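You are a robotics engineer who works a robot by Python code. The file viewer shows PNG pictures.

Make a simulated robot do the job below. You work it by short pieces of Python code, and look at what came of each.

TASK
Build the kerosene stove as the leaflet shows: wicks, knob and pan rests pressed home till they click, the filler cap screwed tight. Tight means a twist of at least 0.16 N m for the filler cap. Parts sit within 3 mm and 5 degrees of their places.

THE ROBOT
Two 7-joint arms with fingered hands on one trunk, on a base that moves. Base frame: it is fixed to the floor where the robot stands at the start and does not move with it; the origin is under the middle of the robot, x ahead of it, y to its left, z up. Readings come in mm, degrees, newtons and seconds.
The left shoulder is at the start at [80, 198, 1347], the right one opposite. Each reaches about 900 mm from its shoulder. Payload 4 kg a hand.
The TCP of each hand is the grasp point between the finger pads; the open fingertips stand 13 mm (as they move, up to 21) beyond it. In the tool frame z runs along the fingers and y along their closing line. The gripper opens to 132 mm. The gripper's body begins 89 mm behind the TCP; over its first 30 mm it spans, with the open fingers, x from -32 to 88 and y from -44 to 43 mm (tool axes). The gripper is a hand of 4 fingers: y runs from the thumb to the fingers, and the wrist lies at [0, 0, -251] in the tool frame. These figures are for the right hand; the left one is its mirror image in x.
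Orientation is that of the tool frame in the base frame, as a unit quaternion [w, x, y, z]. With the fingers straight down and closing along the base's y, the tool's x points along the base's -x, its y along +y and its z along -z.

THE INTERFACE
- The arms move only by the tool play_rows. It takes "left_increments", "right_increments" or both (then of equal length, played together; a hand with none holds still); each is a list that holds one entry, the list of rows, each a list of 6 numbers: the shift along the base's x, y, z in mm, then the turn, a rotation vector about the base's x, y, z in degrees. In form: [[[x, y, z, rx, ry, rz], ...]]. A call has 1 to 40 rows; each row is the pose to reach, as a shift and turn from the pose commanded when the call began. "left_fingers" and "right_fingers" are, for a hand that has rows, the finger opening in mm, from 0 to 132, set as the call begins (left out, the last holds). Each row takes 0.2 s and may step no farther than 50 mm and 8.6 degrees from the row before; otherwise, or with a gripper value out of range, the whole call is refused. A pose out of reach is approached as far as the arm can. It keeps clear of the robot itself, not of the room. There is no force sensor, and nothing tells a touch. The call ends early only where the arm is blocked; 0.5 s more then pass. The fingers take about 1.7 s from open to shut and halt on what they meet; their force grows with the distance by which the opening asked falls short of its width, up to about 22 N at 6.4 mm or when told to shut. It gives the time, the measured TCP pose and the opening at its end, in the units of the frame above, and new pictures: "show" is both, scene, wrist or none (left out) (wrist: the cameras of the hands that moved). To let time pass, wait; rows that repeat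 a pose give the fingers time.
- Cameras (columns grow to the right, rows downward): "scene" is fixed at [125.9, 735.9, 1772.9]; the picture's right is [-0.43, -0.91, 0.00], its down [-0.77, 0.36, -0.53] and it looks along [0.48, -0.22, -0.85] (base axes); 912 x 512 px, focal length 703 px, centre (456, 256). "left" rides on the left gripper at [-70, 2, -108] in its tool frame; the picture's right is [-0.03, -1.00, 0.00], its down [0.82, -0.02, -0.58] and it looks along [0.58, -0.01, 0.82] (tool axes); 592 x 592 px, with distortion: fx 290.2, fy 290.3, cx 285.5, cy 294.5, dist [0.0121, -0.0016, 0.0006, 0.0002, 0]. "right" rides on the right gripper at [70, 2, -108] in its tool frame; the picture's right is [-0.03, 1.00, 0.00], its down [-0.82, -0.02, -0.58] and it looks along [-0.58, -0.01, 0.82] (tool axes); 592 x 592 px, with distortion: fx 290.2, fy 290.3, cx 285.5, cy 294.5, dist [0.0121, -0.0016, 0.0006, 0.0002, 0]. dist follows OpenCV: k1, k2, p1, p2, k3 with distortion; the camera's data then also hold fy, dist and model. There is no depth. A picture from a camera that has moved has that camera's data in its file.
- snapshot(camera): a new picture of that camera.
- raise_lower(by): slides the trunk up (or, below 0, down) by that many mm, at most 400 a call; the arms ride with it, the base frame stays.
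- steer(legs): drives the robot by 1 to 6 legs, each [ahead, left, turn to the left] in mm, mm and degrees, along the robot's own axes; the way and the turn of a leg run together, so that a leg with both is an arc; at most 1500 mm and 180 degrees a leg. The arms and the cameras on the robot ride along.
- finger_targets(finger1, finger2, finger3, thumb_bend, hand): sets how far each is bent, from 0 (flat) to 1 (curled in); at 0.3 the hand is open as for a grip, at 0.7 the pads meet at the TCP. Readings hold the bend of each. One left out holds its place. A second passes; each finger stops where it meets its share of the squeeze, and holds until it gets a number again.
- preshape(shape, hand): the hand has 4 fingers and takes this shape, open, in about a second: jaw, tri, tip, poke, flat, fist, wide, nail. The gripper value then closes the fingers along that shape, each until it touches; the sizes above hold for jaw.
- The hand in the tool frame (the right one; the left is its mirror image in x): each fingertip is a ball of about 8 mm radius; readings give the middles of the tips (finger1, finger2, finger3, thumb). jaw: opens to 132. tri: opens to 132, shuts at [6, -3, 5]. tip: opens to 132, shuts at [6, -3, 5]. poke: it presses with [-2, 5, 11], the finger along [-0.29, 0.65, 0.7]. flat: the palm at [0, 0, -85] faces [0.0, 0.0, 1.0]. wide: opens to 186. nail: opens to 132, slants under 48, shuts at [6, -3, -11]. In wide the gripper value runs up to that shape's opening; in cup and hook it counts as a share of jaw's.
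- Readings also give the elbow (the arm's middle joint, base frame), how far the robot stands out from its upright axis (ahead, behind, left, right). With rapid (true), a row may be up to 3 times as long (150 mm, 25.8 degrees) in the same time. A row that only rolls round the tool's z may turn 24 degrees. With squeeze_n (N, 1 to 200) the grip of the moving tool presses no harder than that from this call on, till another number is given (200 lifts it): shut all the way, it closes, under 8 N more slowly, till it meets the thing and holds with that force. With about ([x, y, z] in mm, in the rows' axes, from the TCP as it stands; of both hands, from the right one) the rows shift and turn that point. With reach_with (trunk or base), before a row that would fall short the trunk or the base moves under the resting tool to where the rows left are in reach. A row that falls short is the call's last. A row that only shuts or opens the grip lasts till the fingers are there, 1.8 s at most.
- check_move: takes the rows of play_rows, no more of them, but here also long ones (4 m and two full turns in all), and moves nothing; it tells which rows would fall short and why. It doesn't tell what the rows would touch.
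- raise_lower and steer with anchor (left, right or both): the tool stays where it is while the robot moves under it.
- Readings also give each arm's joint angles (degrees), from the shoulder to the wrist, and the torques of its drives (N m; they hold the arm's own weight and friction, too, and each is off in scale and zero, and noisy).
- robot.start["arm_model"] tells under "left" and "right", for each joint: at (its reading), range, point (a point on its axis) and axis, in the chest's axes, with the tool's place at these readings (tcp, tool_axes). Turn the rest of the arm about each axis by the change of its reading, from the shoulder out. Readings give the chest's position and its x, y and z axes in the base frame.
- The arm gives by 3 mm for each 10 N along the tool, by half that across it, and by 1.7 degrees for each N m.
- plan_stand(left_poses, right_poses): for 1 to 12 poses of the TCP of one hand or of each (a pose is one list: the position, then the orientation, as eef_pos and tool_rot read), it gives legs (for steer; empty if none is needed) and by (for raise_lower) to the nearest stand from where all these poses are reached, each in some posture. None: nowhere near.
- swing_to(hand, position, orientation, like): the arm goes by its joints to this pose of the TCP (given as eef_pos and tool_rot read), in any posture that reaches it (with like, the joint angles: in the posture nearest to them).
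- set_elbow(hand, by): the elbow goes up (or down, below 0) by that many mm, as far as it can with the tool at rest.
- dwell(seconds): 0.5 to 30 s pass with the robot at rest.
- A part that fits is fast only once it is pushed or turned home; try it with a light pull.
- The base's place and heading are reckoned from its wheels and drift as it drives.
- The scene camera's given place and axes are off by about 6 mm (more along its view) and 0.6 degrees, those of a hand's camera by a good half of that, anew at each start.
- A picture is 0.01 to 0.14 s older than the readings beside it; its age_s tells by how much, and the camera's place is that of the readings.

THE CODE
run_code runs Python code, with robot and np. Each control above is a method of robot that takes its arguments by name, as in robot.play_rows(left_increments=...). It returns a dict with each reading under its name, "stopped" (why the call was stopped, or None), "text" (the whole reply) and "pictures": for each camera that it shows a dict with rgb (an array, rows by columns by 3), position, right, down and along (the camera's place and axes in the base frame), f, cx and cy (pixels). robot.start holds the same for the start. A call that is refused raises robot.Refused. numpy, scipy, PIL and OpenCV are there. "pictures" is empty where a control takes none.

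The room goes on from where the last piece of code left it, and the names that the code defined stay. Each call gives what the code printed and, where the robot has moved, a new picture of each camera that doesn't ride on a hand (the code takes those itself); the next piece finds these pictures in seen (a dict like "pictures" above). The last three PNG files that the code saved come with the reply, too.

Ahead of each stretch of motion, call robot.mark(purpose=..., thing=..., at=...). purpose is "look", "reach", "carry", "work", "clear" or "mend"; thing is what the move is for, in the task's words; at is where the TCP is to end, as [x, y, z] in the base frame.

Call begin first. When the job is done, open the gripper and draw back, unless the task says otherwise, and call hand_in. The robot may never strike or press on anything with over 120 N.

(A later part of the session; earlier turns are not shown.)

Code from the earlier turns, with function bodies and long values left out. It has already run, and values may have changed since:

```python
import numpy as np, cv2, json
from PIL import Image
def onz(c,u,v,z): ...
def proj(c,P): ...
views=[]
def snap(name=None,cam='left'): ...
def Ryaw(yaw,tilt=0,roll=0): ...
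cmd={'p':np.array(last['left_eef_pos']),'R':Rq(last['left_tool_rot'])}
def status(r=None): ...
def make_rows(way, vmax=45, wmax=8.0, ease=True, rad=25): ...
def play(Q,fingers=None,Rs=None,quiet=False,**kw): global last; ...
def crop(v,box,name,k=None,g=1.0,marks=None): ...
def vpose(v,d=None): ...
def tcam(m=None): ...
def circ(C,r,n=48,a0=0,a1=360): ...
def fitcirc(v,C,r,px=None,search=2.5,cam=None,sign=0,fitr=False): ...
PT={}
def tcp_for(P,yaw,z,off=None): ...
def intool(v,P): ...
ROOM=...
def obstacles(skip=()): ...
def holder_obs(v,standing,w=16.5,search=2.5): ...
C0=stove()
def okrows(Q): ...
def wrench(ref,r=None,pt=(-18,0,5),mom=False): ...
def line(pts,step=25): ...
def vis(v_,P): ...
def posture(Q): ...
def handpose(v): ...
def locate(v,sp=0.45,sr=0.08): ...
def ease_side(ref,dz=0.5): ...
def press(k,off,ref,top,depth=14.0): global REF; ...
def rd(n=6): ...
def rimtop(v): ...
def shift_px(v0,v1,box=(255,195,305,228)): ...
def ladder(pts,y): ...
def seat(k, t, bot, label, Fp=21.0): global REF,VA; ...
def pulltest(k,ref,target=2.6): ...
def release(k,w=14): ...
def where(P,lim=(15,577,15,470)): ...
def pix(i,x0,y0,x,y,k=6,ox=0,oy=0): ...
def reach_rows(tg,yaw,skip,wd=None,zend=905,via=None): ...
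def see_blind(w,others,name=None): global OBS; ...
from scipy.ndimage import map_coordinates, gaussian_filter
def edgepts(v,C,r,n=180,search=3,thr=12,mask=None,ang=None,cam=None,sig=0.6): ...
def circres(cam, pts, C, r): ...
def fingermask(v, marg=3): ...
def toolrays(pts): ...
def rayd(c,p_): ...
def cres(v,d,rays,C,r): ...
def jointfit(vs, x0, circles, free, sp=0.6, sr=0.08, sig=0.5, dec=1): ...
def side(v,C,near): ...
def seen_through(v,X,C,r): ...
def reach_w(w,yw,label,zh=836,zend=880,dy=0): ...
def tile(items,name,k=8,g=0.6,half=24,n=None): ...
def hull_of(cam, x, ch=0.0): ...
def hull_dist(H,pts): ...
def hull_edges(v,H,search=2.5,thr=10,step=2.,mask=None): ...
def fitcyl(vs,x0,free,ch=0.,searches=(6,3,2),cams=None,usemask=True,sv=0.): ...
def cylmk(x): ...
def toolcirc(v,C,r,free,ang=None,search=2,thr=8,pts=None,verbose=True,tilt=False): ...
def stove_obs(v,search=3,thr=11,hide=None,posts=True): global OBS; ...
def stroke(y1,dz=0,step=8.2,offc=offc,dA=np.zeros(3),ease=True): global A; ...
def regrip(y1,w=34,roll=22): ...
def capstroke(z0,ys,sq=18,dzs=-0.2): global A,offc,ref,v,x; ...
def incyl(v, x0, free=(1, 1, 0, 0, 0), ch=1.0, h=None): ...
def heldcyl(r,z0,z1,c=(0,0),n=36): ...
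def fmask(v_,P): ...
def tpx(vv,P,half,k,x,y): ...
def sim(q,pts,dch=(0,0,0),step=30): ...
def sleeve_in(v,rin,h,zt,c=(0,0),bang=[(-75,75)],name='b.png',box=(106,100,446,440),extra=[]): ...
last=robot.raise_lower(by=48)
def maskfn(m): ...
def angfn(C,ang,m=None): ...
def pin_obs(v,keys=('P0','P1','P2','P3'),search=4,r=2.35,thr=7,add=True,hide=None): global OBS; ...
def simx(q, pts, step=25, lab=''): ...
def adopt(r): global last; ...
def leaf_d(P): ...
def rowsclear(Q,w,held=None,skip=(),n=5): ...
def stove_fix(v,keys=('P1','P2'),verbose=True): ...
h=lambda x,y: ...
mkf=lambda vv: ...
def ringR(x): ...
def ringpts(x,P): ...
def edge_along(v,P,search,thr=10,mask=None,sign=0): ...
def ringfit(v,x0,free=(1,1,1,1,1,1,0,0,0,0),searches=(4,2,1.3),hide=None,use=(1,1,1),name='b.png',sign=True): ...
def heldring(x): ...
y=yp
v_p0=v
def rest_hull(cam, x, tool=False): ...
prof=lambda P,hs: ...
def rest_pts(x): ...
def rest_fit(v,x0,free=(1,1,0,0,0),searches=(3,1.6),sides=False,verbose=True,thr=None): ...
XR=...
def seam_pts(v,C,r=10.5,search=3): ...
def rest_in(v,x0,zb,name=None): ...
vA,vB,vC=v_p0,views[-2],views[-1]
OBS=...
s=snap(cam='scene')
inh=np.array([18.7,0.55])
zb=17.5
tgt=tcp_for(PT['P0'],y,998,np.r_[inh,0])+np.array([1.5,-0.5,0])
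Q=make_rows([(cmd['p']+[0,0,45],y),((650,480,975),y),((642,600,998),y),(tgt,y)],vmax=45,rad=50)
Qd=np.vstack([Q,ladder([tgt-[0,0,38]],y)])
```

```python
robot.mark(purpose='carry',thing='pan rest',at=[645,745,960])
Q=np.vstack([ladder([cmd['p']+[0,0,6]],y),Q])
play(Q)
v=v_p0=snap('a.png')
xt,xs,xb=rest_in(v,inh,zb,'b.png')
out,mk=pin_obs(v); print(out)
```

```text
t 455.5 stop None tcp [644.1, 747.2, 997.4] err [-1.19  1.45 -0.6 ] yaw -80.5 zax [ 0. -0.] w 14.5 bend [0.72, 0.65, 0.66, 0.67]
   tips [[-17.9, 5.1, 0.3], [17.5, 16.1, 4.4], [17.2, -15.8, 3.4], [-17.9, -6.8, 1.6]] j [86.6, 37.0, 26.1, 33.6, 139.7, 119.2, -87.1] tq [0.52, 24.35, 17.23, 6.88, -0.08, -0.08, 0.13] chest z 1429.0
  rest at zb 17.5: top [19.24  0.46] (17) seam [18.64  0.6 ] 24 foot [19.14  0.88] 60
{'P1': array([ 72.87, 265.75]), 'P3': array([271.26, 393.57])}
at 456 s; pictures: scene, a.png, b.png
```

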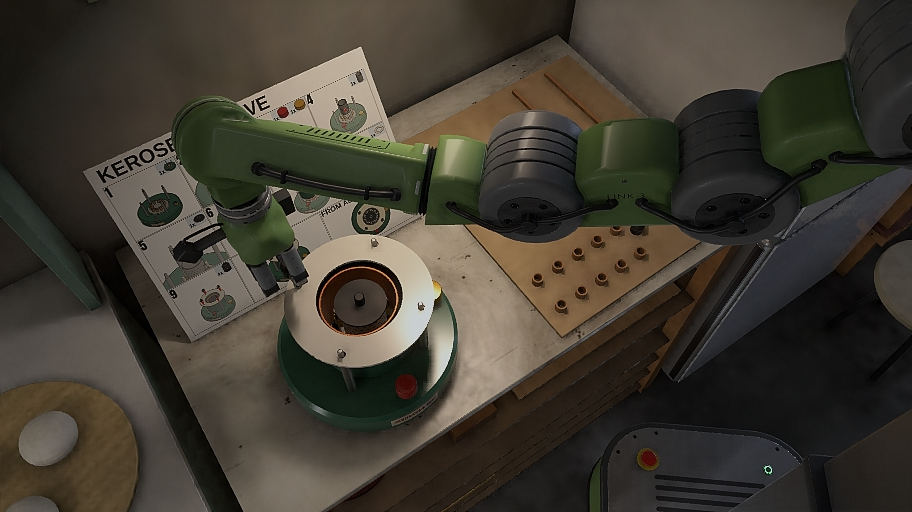

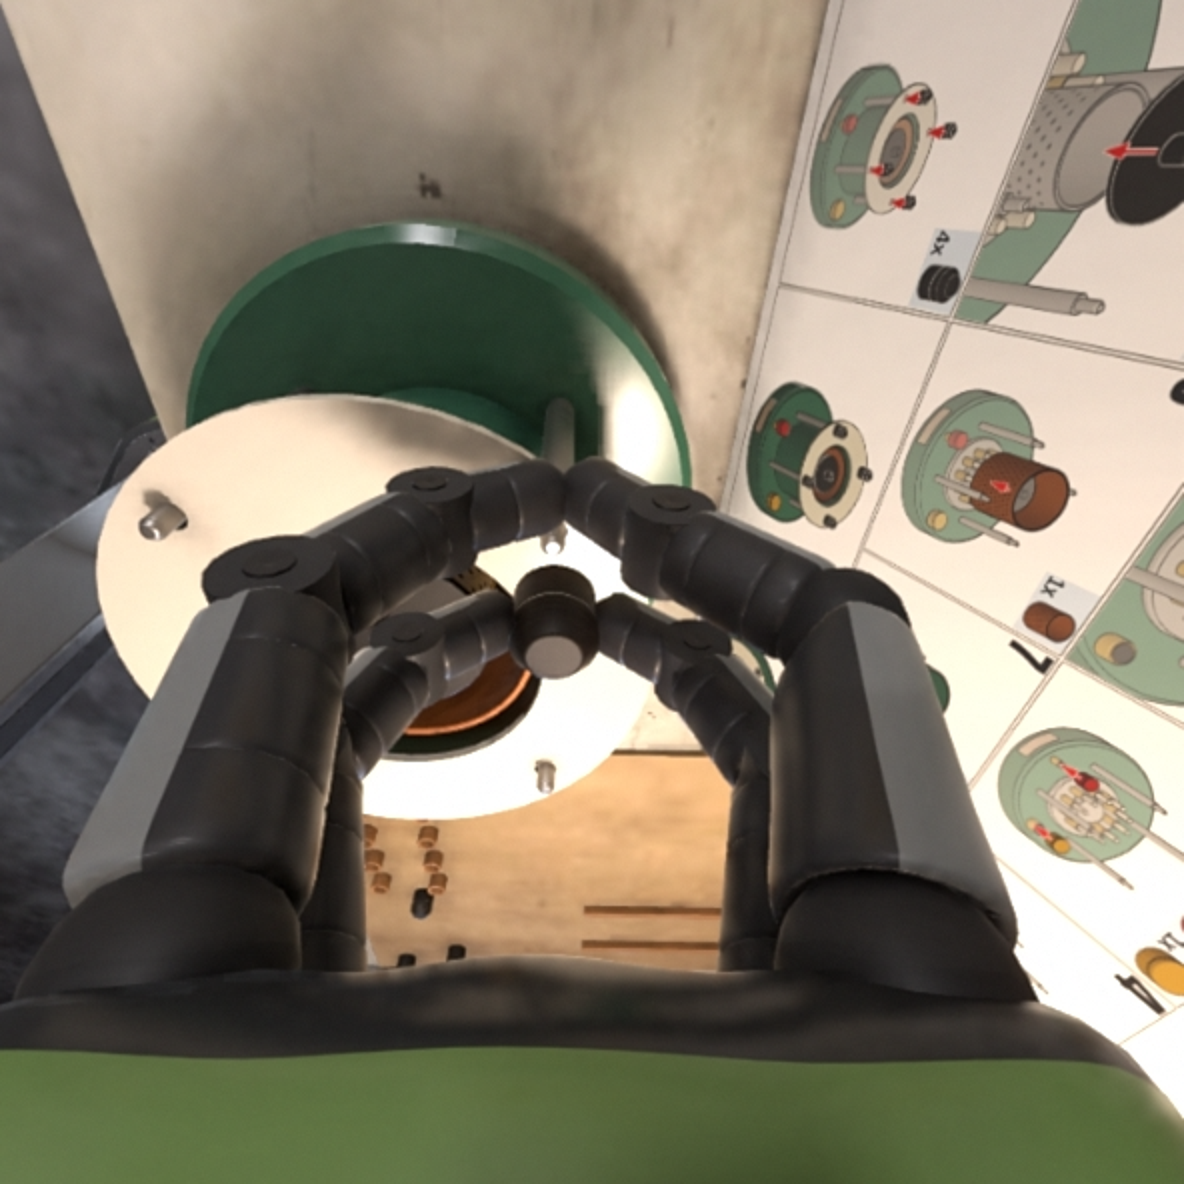

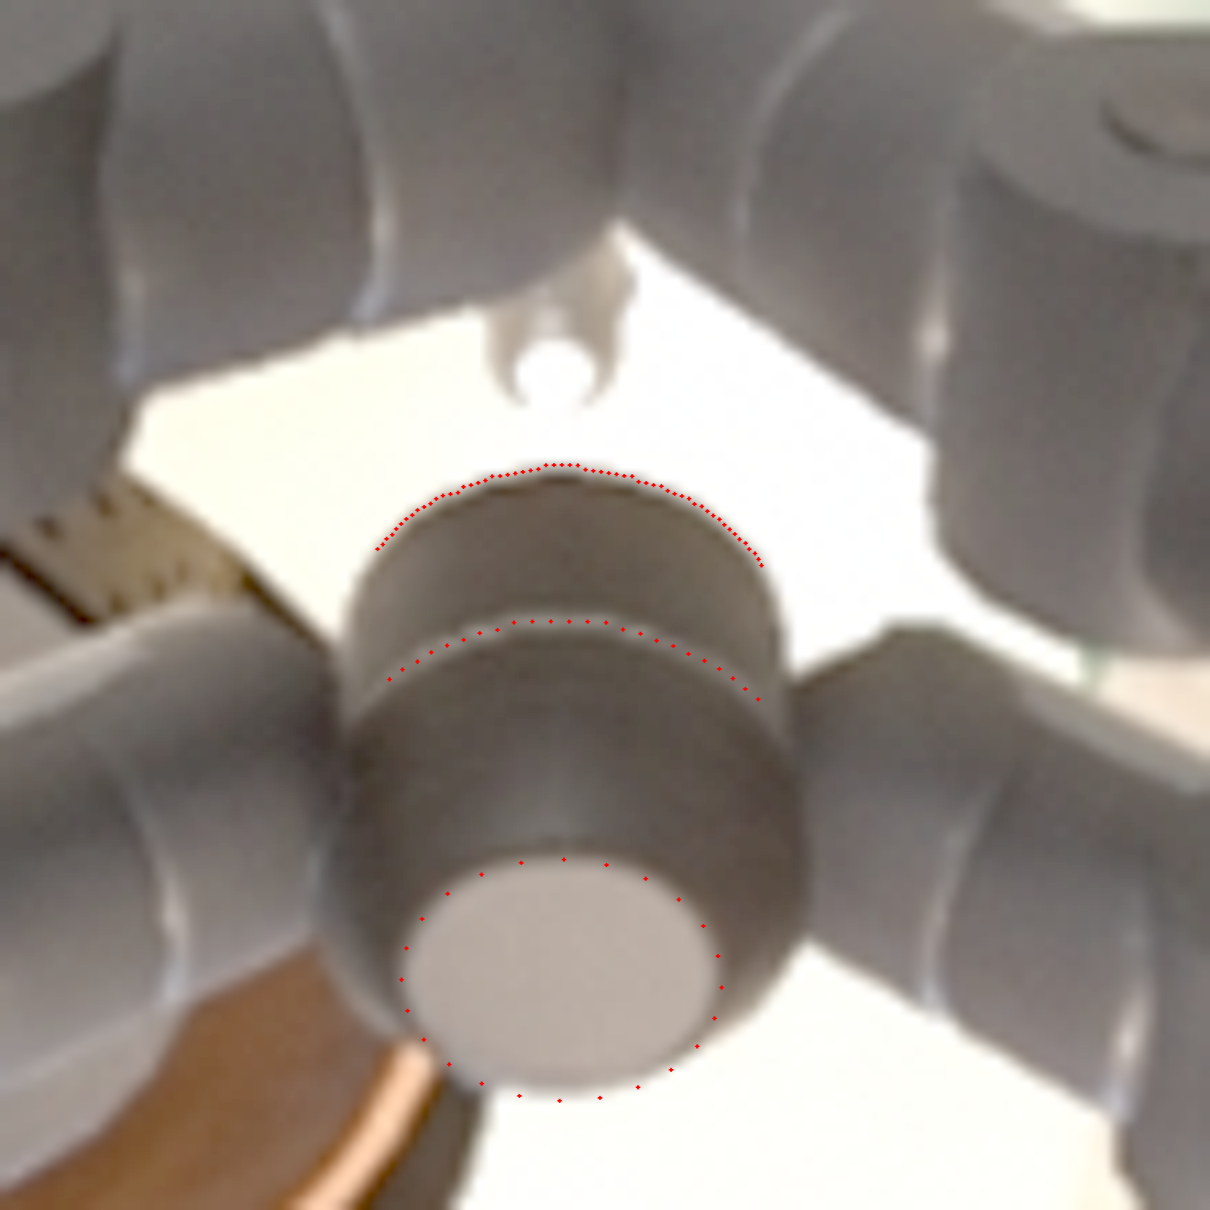

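```python
c,rr,P,scv=fitcirc(v,PT['P0'],2.35,search=4); print(c,rr,scv)
OBS=[o for o in OBS if not(o[0]==v['id'] and o[1]=='P0')]+[(v['id'],'P0',np.array([276.0,273.9]),.4)]
locate(v); print(v['d'].round(2))
pt=intool(v,PT['P0']); print('pin in tool',pt.round(2),'direct',onz(tcam(),276.0,273.9,pt[2]).round(2))
print('pose',vpose(v)[0].round(2),'cmd',cmd['p'].round(2))
tile([(v,PT[k],[circ(PT[k],2.35,16),circ(PT[k]-[0,0,2.5],4,20)]) for k in ('P0','P1','P3')],'a.png',k=12,half=18,g=1.3,n=3)
ct=intool(v,np.r_[C0[:2],942.5]); print(ct)
ph=intool(v,PT['P0'])-ct; 
xr=ringfit(v,[*ct,0,0,0],free=(1,1,1,0,0,0,0,0,0,0),use=(1,1,0),name='b.png')
```

```text
[275.88 273.2 ] 2.35 13.941230270510587
locate [-0.63 -0.09 -0.03 -0.04 -0.02  0.02] [('P1', [0.6, -0.1]), ('P3', [0.4, 2.0]), ('P0', [-0.9, -0.3])] pose-cmd [ 0.55  1.28 -0.77]
[-0.63 -0.09 -0.03 -0.04 -0.02  0.02]
pin in tool [19.08  2.69 43.41] direct [19.29  2.13 43.41]
pose [645.84 747.03 997.23] cmd [645.29 745.75 998.  ]
[78.31 63.49 54.81]
[78.38 62.93 55.38  0.    0.    0.   99.9  57.8   4.77 85.  ] n [133, 50, 0, 0] med [0.25, 0.32]
at 456 s; pictures: a.png, b.png
```

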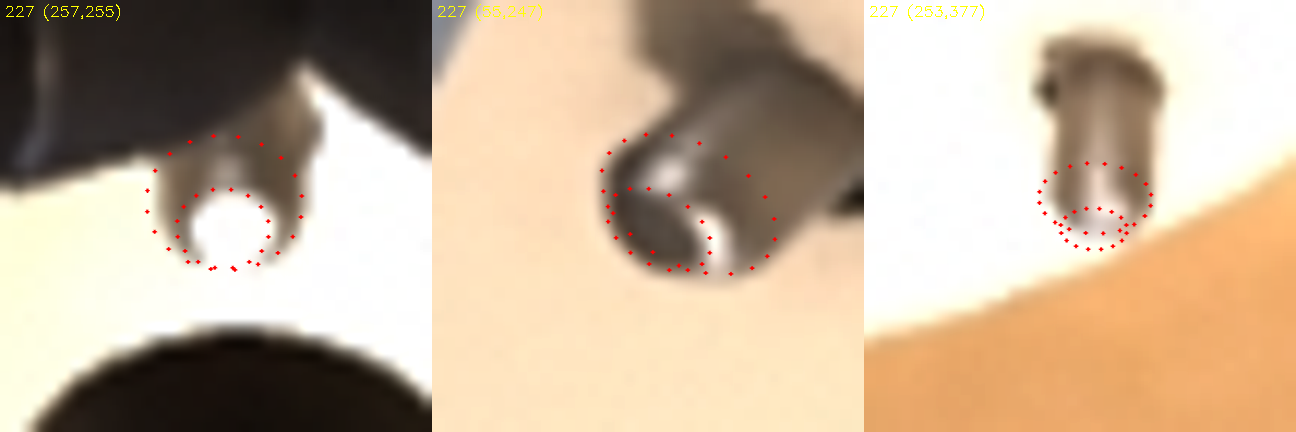

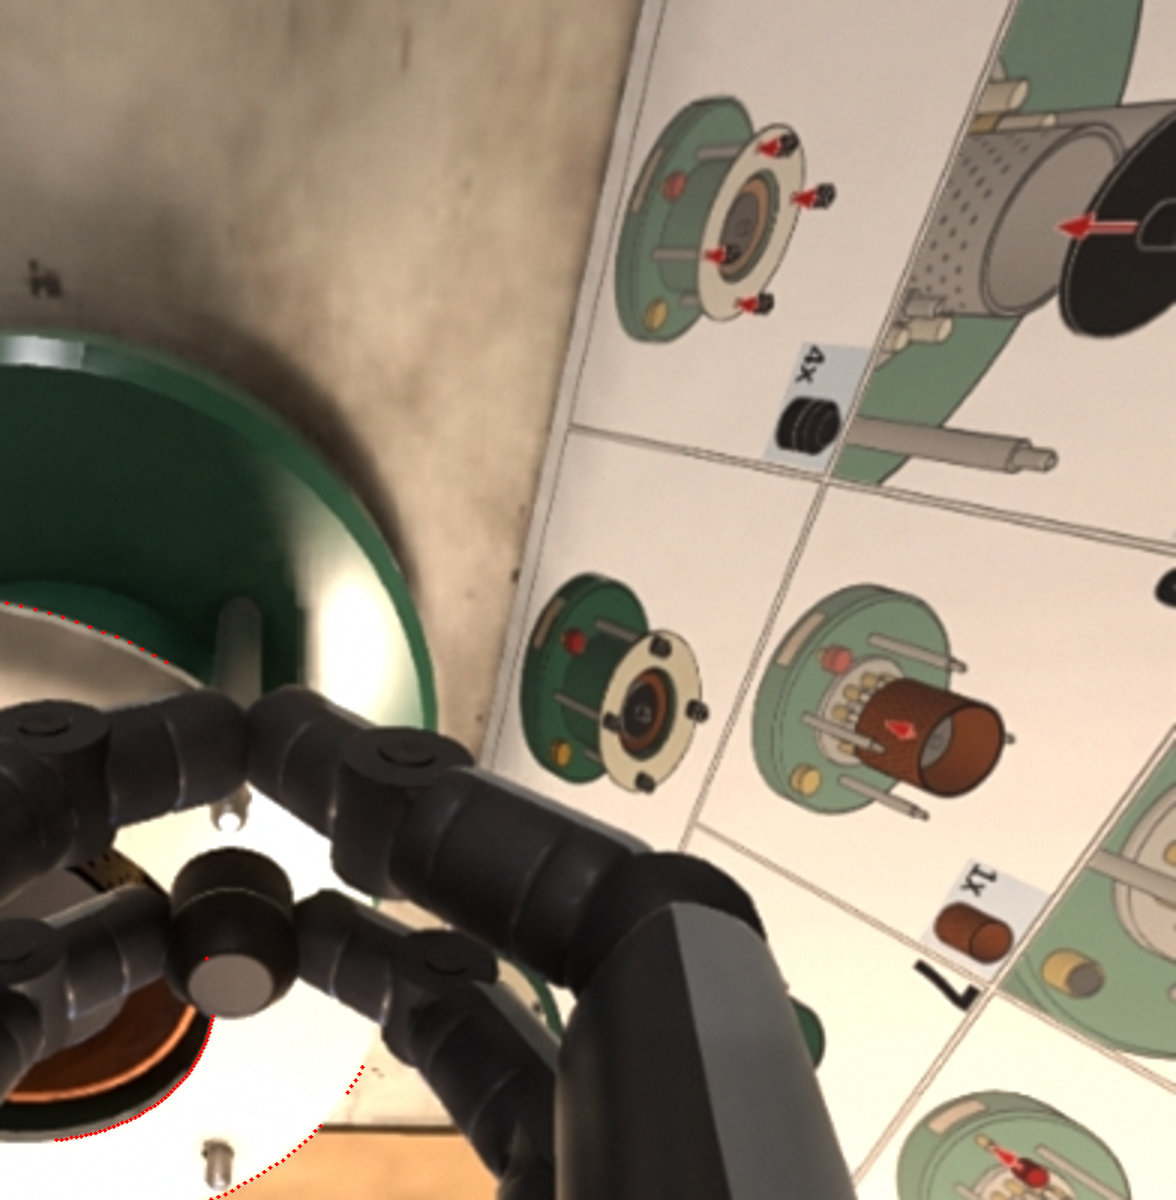

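```python
Rm=Ryaw(y)
off0=np.array([19.2,2.15,43.6])-np.array([78.38,62.93,55.38])  # pin relative to the ring fit
d=Rm.apply([19.2-18.8,2.15-0.7,0]); p0=cmd['p'].copy()
play(ladder([p0+d*.7-[0,0,10],p0+d-[0,0,19],p0+d-[0,0,23]],y))
v=snap('a.png')
xt,xs,xb=rest_in(v,inh,zb)
out,mk=pin_obs(v,keys=('P1','P2')); locate(v); print('pin in tool',intool(v,PT['P0']).round(2))
ct=intool(v,np.r_[C0[:2],942.5]); xr=ringfit(v,[*ct,0,0,0],free=(1,1,1,0,0,0,0,0,0,0),use=(1,1,0),name='b.png'); print('pin via ring',(xr[:3]+off0).round(2))
print('tcp moved (tool)',Rm.inv().apply(v['tcp']-v_p0['tcp']).round(2))
ref=last
```

```text
t 456.6 stop None tcp [643.4, 746.6, 974.2] err [-0.53  1.48 -0.8 ] yaw -80.6 zax [-0.01  0.16] w 14.3 bend [0.72, 0.65, 0.66, 0.68]
   tips [[-17.9, 5.1, 0.3], [17.5, 16.1, 4.4], [17.2, -15.8, 3.4], [-17.9, -6.8, 1.6]] j [86.7, 37.3, 22.8, 33.7, 142.1, 114.7, -84.7] tq [0.88, 23.87, 17.05, 7.1, -0.16, 0.09, 0.09] chest z 1429.0
  rest at zb 17.5: top [19.23  0.53] (17) seam [18.64  0.68] 25 foot [18.95  0.82] 54
locate [ 0.18  0.05 -0.19  0.   -0.01  0.  ] [('P1', [0.2, -0.1])] pose-cmd [ 1.11  1.26 -1.03]
pin in tool [18.68  1.79 20.08]
[78.5  62.11 31.62  0.    0.    0.   99.9  57.8   4.77 85.  ] n [114, 72, 0, 0] med [0.19, 0.14]
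pin via ring [19.32  1.33 19.84]
tcp moved (tool) [ 0.48  0.79 23.2 ]
at 457 s; pictures: scene, a.png, b.png
```

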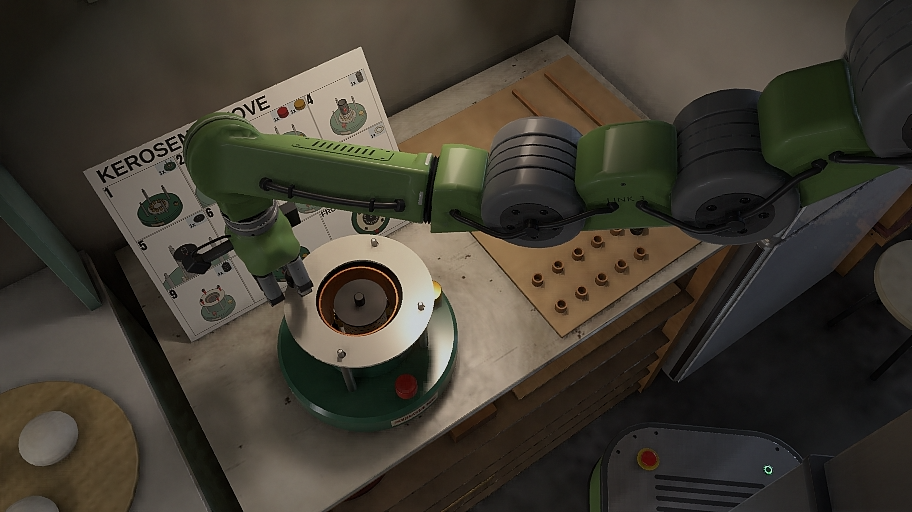

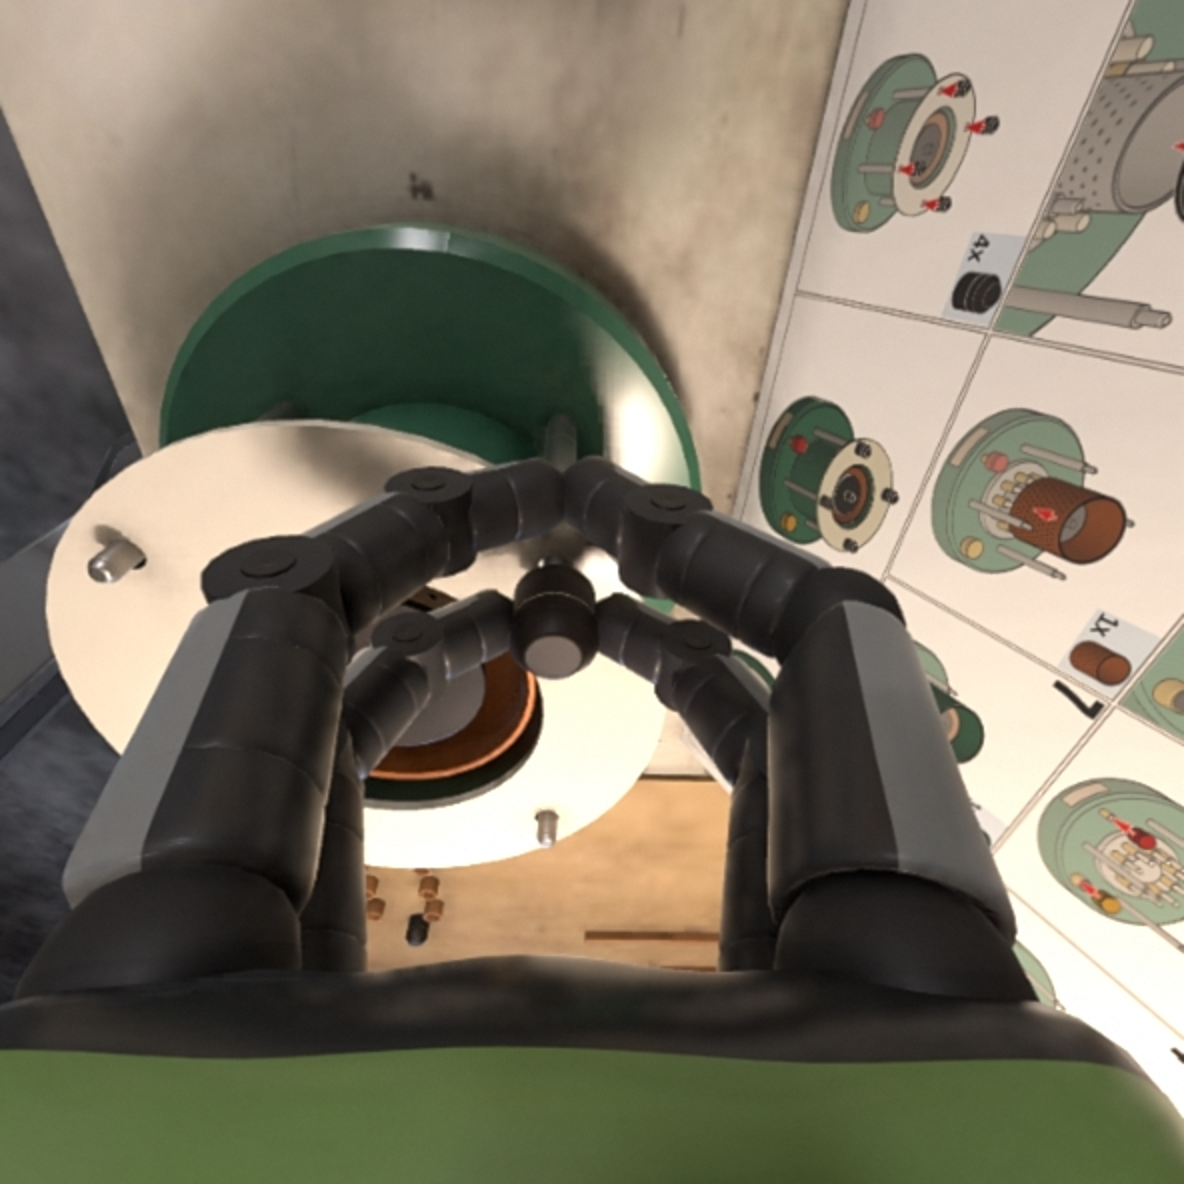

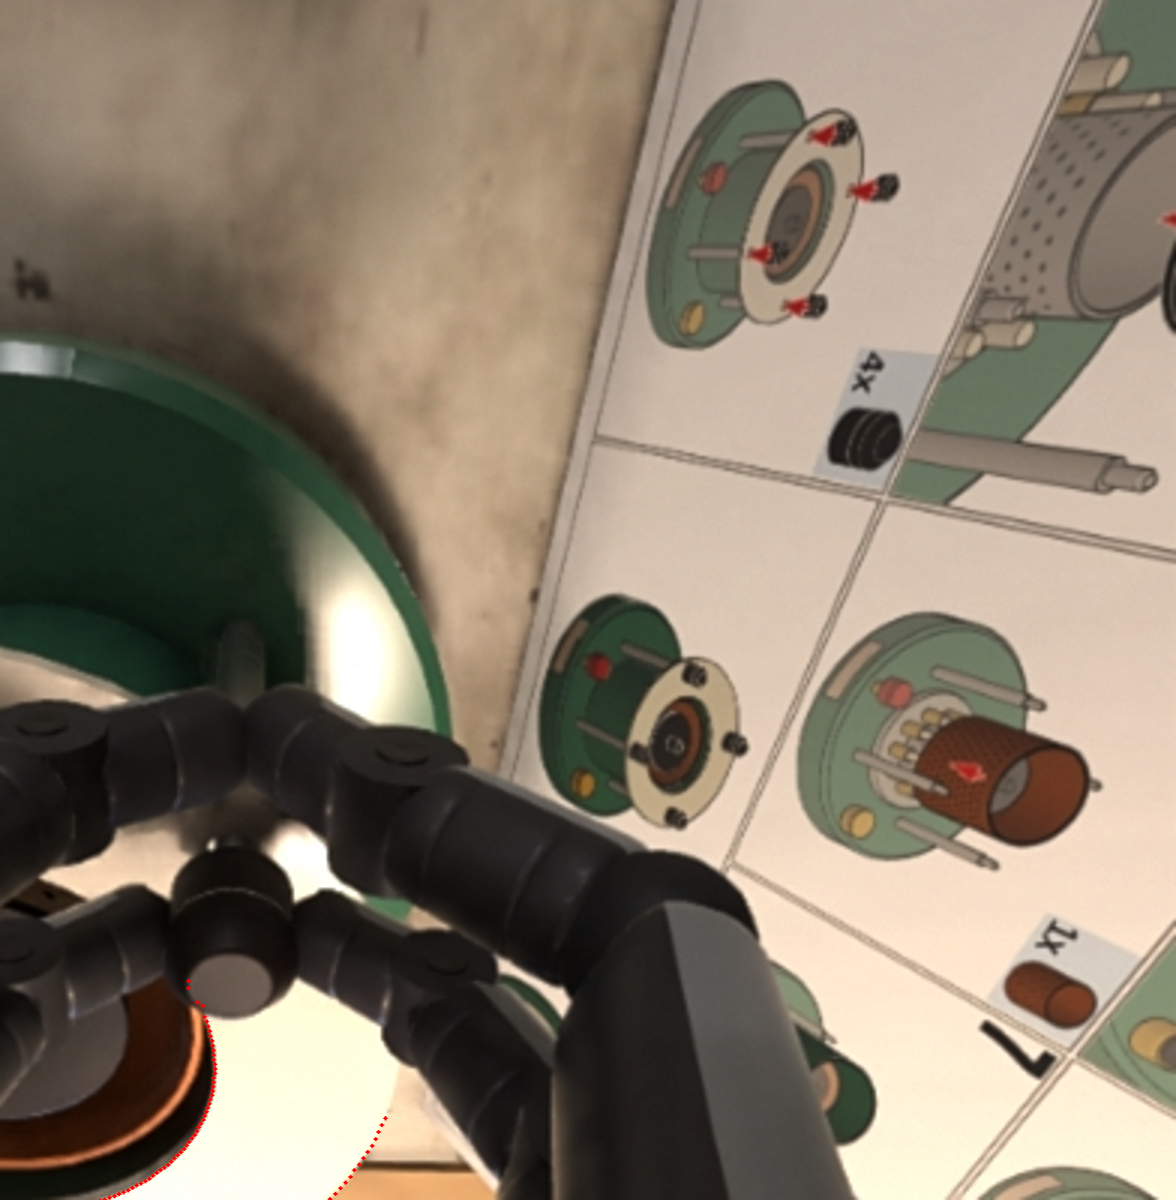

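```python
def W(): 
    w=wrench(ref,pt=(18,0,5)); print('   F',w,'z',round(last['left_eef_pos'][2],1)); return w
p0=cmd['p']+Rm.apply([0.2,0.65,0])
play(ladder([p0-[0,0,1.5],p0-[0,0,4.5],p0-[0,0,7]],y)); w=W()
if w[2]<4:
    play(ladder([p0-[0,0,10],p0-[0,0,13]],y)); w=W()
v=snap('a.png'); xt,xs,xb=rest_in(v,inh,zb,'b.png')
```

```text
t 457.8 stop None tcp [642.7, 745.9, 968.5] err [-0.62  1.09  0.5 ] yaw -80.6 zax [-0.01  0.16] w 14.3 bend [0.72, 0.65, 0.66, 0.68]
   tips [[-17.9, 5.1, 0.3], [17.5, 16.1, 4.4], [17.2, -15.8, 3.4], [-17.9, -6.8, 1.6]] j [86.7, 37.6, 21.7, 33.5, 142.9, 113.3, -84.0] tq [0.41, 24.55, 16.92, 6.93, -0.22, 0.1, 0.11] chest z 1429.0
   F [ 0.03  0.1  -0.03] z 968.5
t 458.8 stop None tcp [644.0, 745.9, 960.3] err [ 0.68  1.09 -1.7 ] yaw -80.6 zax [-0.01  0.16] w 15.1 bend [0.72, 0.65, 0.66, 0.67]
   tips [[-17.9, 5.1, 0.3], [17.5, 16.1, 4.4], [17.2, -15.8, 3.4], [-17.9, -6.8, 1.6]] j [86.7, 38.1, 20.6, 33.2, 143.6, 111.9, -83.2] tq [0.69, 24.2, 17.15, 7.13, -0.18, 0.02, 0.16] chest z 1429.0
   F [-0.31 -0.32  0.13] z 960.3
  rest at zb 17.5: top [19.4   0.76] (17) seam [18.7   0.77] 25 foot [nan nan] 0
at 459 s; pictures: scene, a.png, b.png
```

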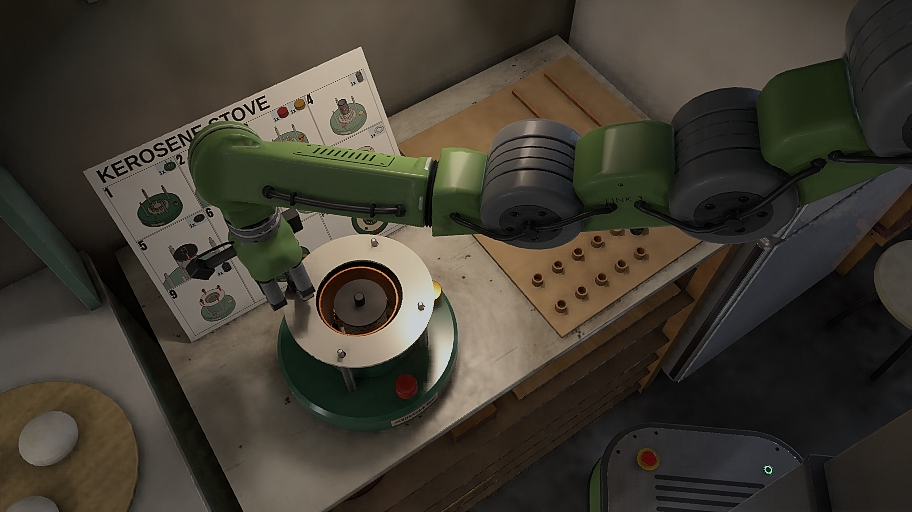

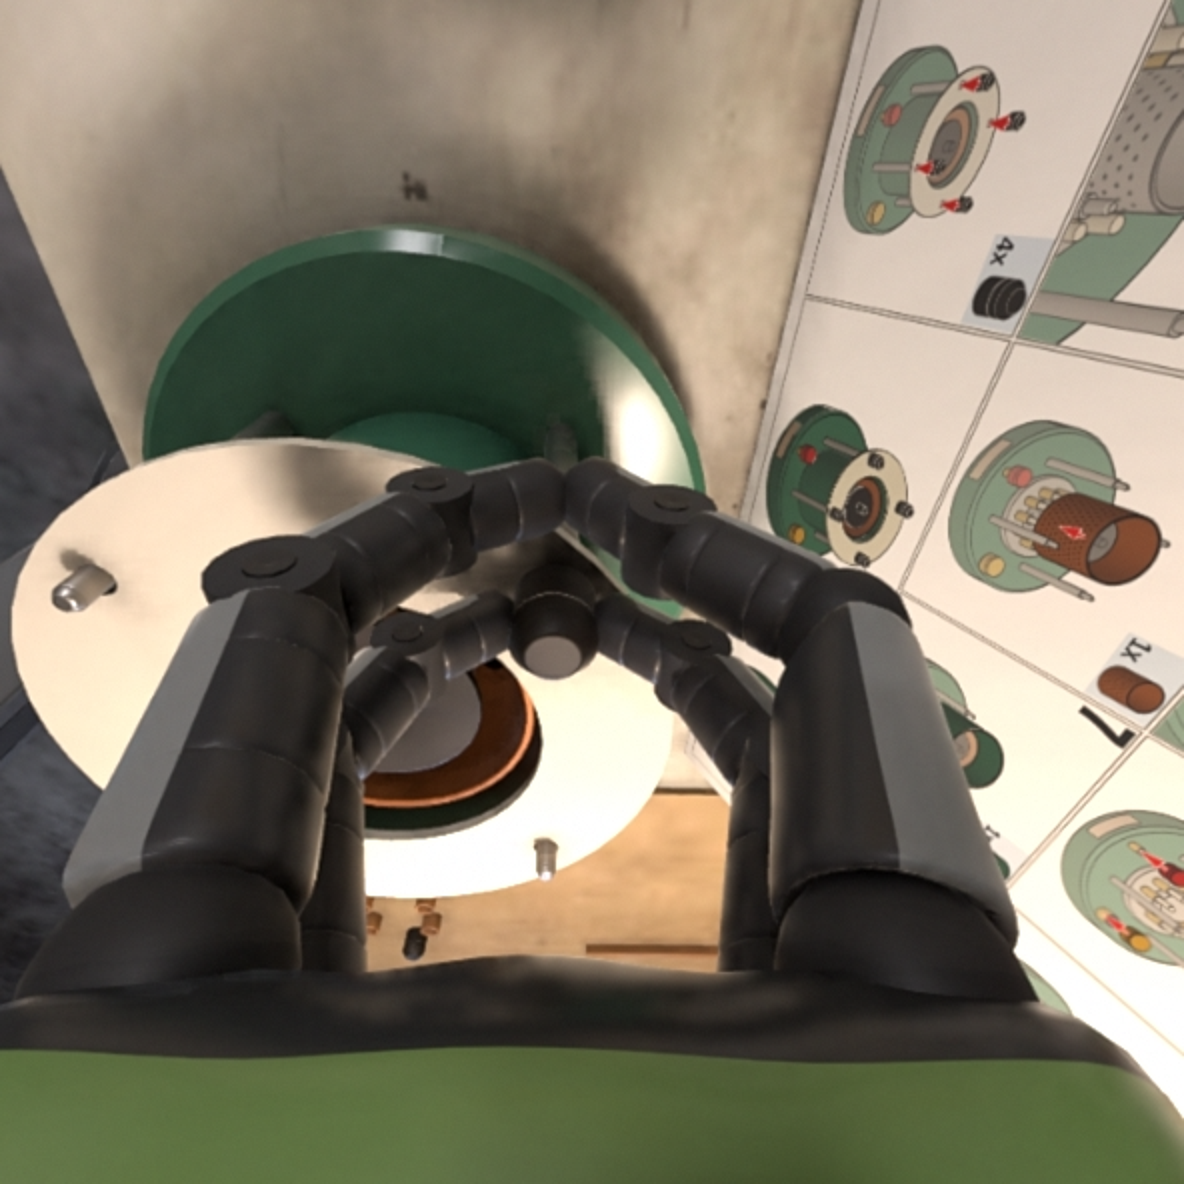

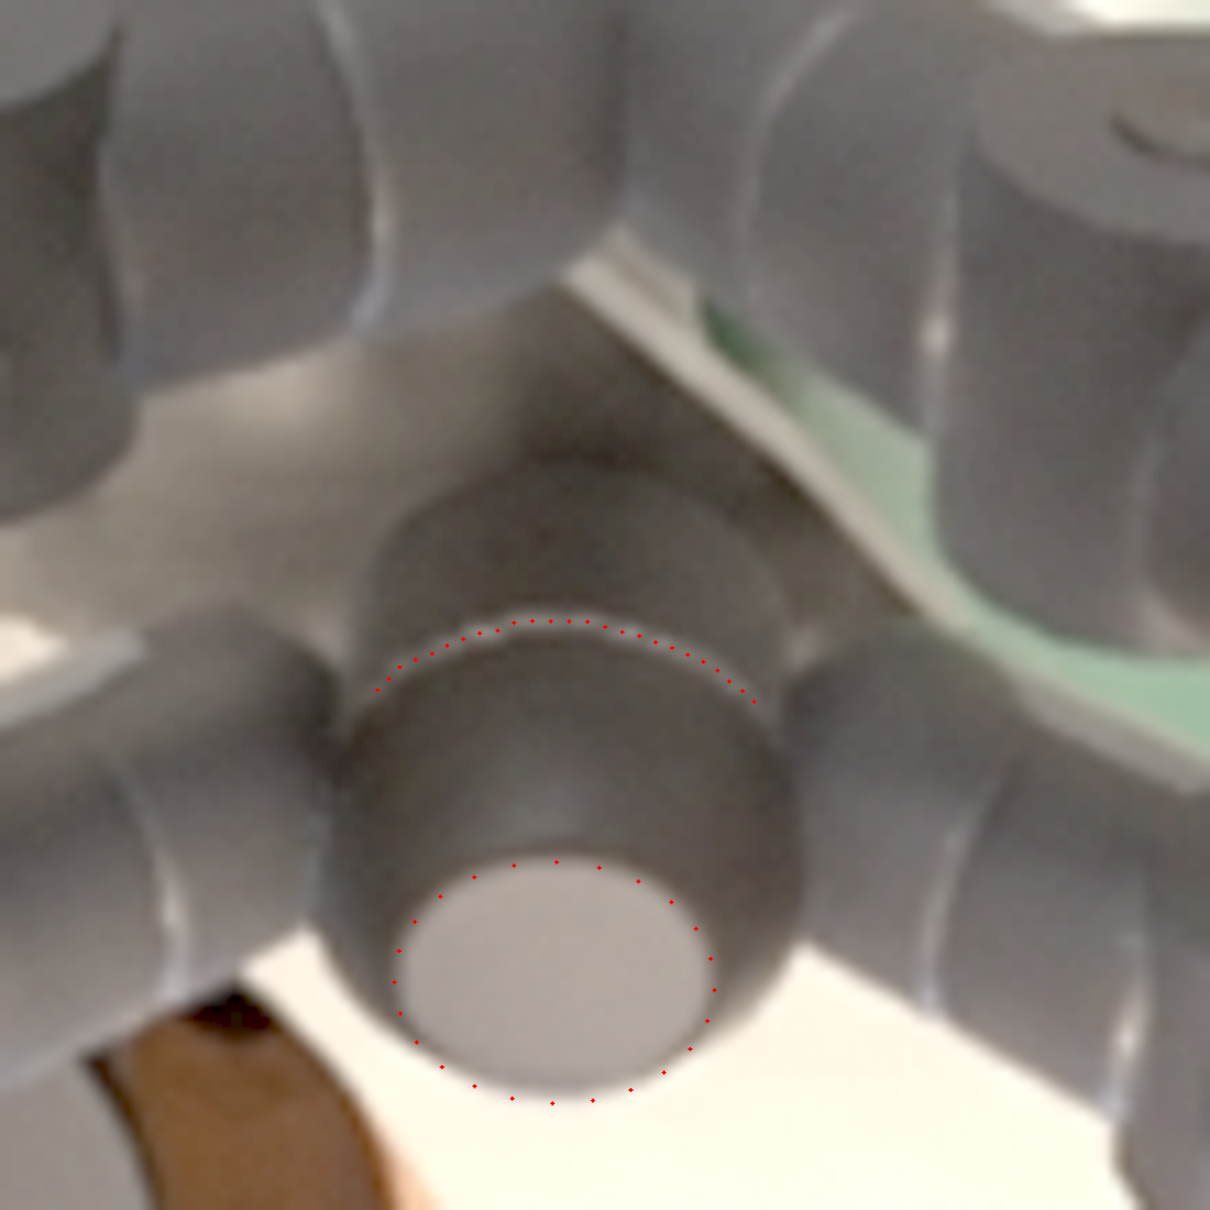

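```python
robot.mark(purpose='work',thing='pan rest',at=[643,745,958])
def meas(k,name=None):
    v=snap(); ct=np.r_[XR[:2],XR[2]]
    import io,contextlib
    with contextlib.redirect_stdout(io.StringIO()):
        xr=ringfit(v,[*ct,0,0,0],free=(1,1,1,0,0,0,0,0,0,0),use=(1,1,0),name=None)
    XR[:]=xr[:3]; pin=xr[:3]+off0
    with contextlib.redirect_stdout(io.StringIO()):
        xt,xs,xb=rest_in(v,pin[:2],min(xr[2],zb+1),name)
        xt,xs,xb=rest_in(v,xs[:2],xr[2],name)
    print('   ring z %.2f pin %s | rest if seated: top-pin %s seam-pin %s'%(xr[2],pin[:2].round(2),(xt[:2]-pin[:2]).round(2),(xs[:2]-pin[:2]).round(2)))
    return v,xr,xt,xs
XR=np.array([78.5,61.5,18.6]); meas('P0')
p0=cmd['p'].copy()
for dz in (4,7,10):
    play(ladder([p0-[0,0,dz-1.5],p0-[0,0,dz]],y),quiet=True); w=W(); meas('P0','b.png')
    if w[2]>17: break
status()
```

```text
ring z 18.74 pin [19.31  1.2 ] | rest if seated: top-pin [ 1.17 -0.56] seam-pin [ 0.25 -0.39]
   F [-0.16  0.22  4.21] z 957.6
   ring z 15.88 pin [19.32  1.26] | rest if seated: top-pin [-0.49 -0.66] seam-pin [-0.9  -0.46]
   F [0.08 1.53 9.01] z 957.1
   ring z 15.35 pin [18.63  1.31] | rest if seated: top-pin [-0.11 -0.58] seam-pin [-0.52 -0.51]
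   F [-0.47 -0.22 11.22] z 957.4
   ring z 14.41 pin [18.29  1.51] | rest if seated: top-pin [ 0.11 -0.74] seam-pin [-0.3  -0.64]
t 461.1 stop None tcp [642.7, 747.6, 957.4] err [-0.62  2.79  5.4 ] yaw -80.5 zax [0.32 0.03] w 15.2 bend [0.73, 0.66, 0.67, 0.67]
   tips [[-18.1, 4.8, 0.3], [17.5, 16.1, 4.4], [18.1, -13.1, 4.3], [-19.0, -7.3, 1.3]] j [86.8, 39.6, 18.7, 32.3, 144.7, 110.1, -82.3] tq [1.06, 18.16, 11.75, 4.02, -0.33, -0.19, 0.08] chest z 1428.6
at 461 s; pictures: scene, b.png
```

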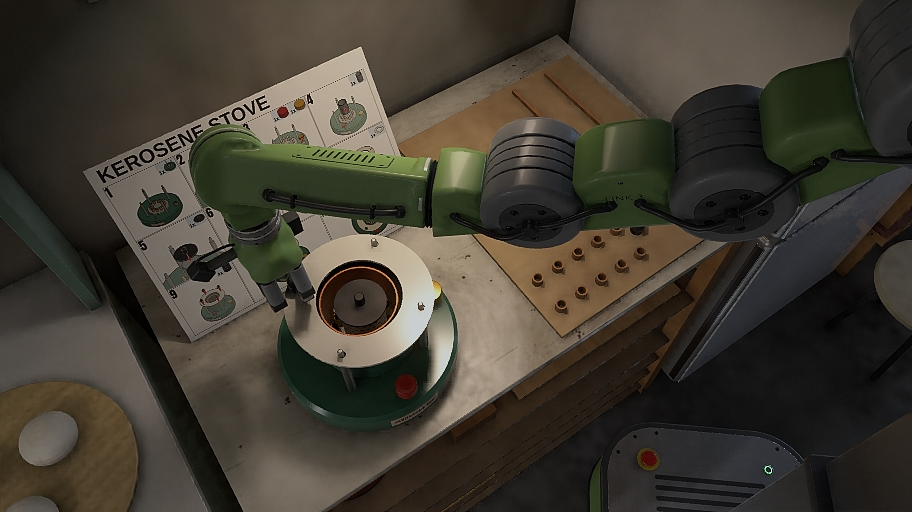

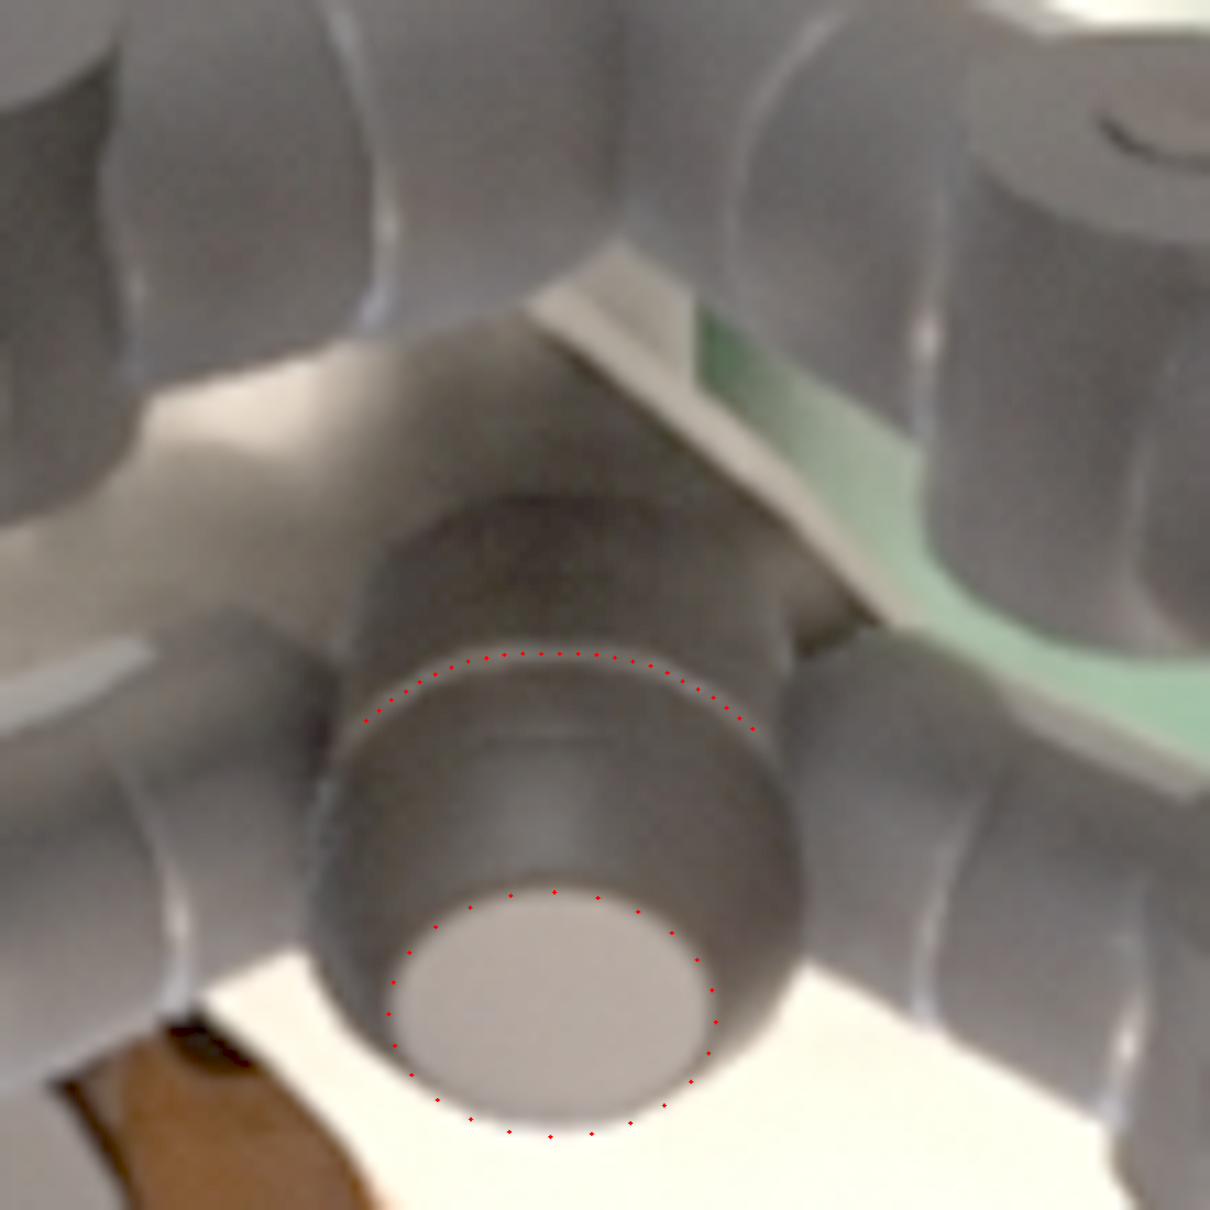

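```python
import io,contextlib
for vv in views[-7:]:
    with contextlib.redirect_stdout(io.StringIO()):
        xt,xs,xb=rest_in(vv,[19.3,0.7],17.5)
        ct=intool(vv,np.r_[C0[:2],942.5]); xr=ringfit(vv,[*ct,0,0,0],free=(1,1,1,0,1,1,0,0,0,0),use=(1,1,0),name=None)
    pin=ringpts(xr,np.array([[-59.18,-60.78,0]]))[0]
    print(vv['id'],'top',xt[:2].round(2),'seam',xs[:2].round(2),'ring',xr[:6].round(2),'pin foot',pin.round(2),'tcp z',vv['tcp'][2], vv['tips'][1:3].tolist())
```

```text
227 top [19.24  0.45] seam [18.63  0.63] ring [78.72 63.11 55.92  0.   -0.35  0.55] pin foot [19.55  2.33 56.86] tcp z 997.4 [[17.5, 16.1, 4.4], [17.2, -15.8, 3.4]]
228 top [19.23  0.53] seam [18.63  0.7 ] ring [78.   62.01 31.87  0.   -0.15  0.66] pin foot [18.82  1.23 32.71] tcp z 974.2 [[17.5, 16.1, 4.4], [17.2, -15.8, 3.4]]
229 top [19.4   0.76] seam [18.69  0.78] ring [77.77 61.93 18.86  0.   -0.02  0.58] pin foot [18.59  1.15 19.48] tcp z 960.3 [[17.5, 16.1, 4.4], [17.2, -15.8, 3.4]]
230 top [19.4   0.75] seam [18.69  0.8 ] ring [77.81 61.86 18.88  0.   -0.09  0.56] pin foot [18.64  1.08 19.56] tcp z 960.3 [[17.5, 16.1, 4.4], [17.2, -15.8, 3.4]]
231 top [20.37  0.66] seam [19.57  0.82] ring [78.3  61.8  16.4   0.   -0.3   0.73] pin foot [19.12  1.02 17.47] tcp z 957.6 [[17.5, 16.1, 4.4], [17.2, -15.8, 3.4]]
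232 top [20.47  0.86] seam [19.64  0.83] ring [78.12 61.83 16.09  0.   -0.37  0.71] pin foot [18.95  1.05 17.22] tcp z 957.1 [[17.5, 16.1, 4.4], [17.2, -15.8, 3.4]]
233 top [21.21  0.92] seam [20.2   0.92] ring [78.22 62.07 15.35  0.   -0.44  0.71] pin foot [19.05  1.29 16.55] tcp z 957.4 [[17.5, 16.1, 4.4], [18.1, -13.1, 4.3]]
at 461 s; pictures: none, as the robot has not moved
```

```python
def meas2(name=None):
    vv=snap()
    with contextlib.redirect_stdout(io.StringIO()):
        xt,xs,xb=rest_in(vv,[19.5,0.7],17.5,name)
        xr=ringfit(vv,[*XR,0,0,0],free=(1,1,1,0,1,1,0,0,0,0),use=(1,1,0),name=None)
    XR[:]=xr[:3]
    pin=ringpts(xr,np.array([[off0[0],off0[1],0]]))[0]
    zb_=17.5-(xs[0]-18.7)/0.79
    print('   top',xt[:2].round(2),'seam',xs[:2].round(2),'zb~%.1f'%zb_,'ring',xr[:6].round(2),'pin foot',pin.round(2),'gap %.2f'%(pin[2]-zb_),vv['tips'][1:3].tolist())
for dz in (13,):
    play(ladder([p0-[0,0,dz-1.5],p0-[0,0,dz]],y),quiet=True); w=W(); meas2('b.png')
status()
```

```text
F [-0.4   0.21 15.49] z 956.3
   top [21.92  0.55] seam [20.69  0.73] zb~15.0 ring [78.24 61.95 14.47  0.   -0.45  0.6 ] pin foot [19.06  1.17 15.57] gap 0.59 [[17.5, 16.1, 4.4], [18.1, -13.1, 4.3]]
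t 461.8 stop None tcp [642.2, 746.4, 956.3] err [-1.12  1.59  7.3 ] yaw -80.5 zax [0.4  0.11] w 14.6 bend [0.73, 0.66, 0.67, 0.68]
   tips [[-18.1, 4.8, 0.3], [17.5, 16.1, 4.4], [18.1, -13.1, 4.3], [-18.9, -7.6, 1.7]] j [86.9, 39.6, 18.6, 32.4, 144.9, 109.8, -82.2] tq [1.74, 15.67, 9.4, 2.77, -0.4, -0.23, 0.06] chest z 1428.6
at 462 s; pictures: scene, b.png
```

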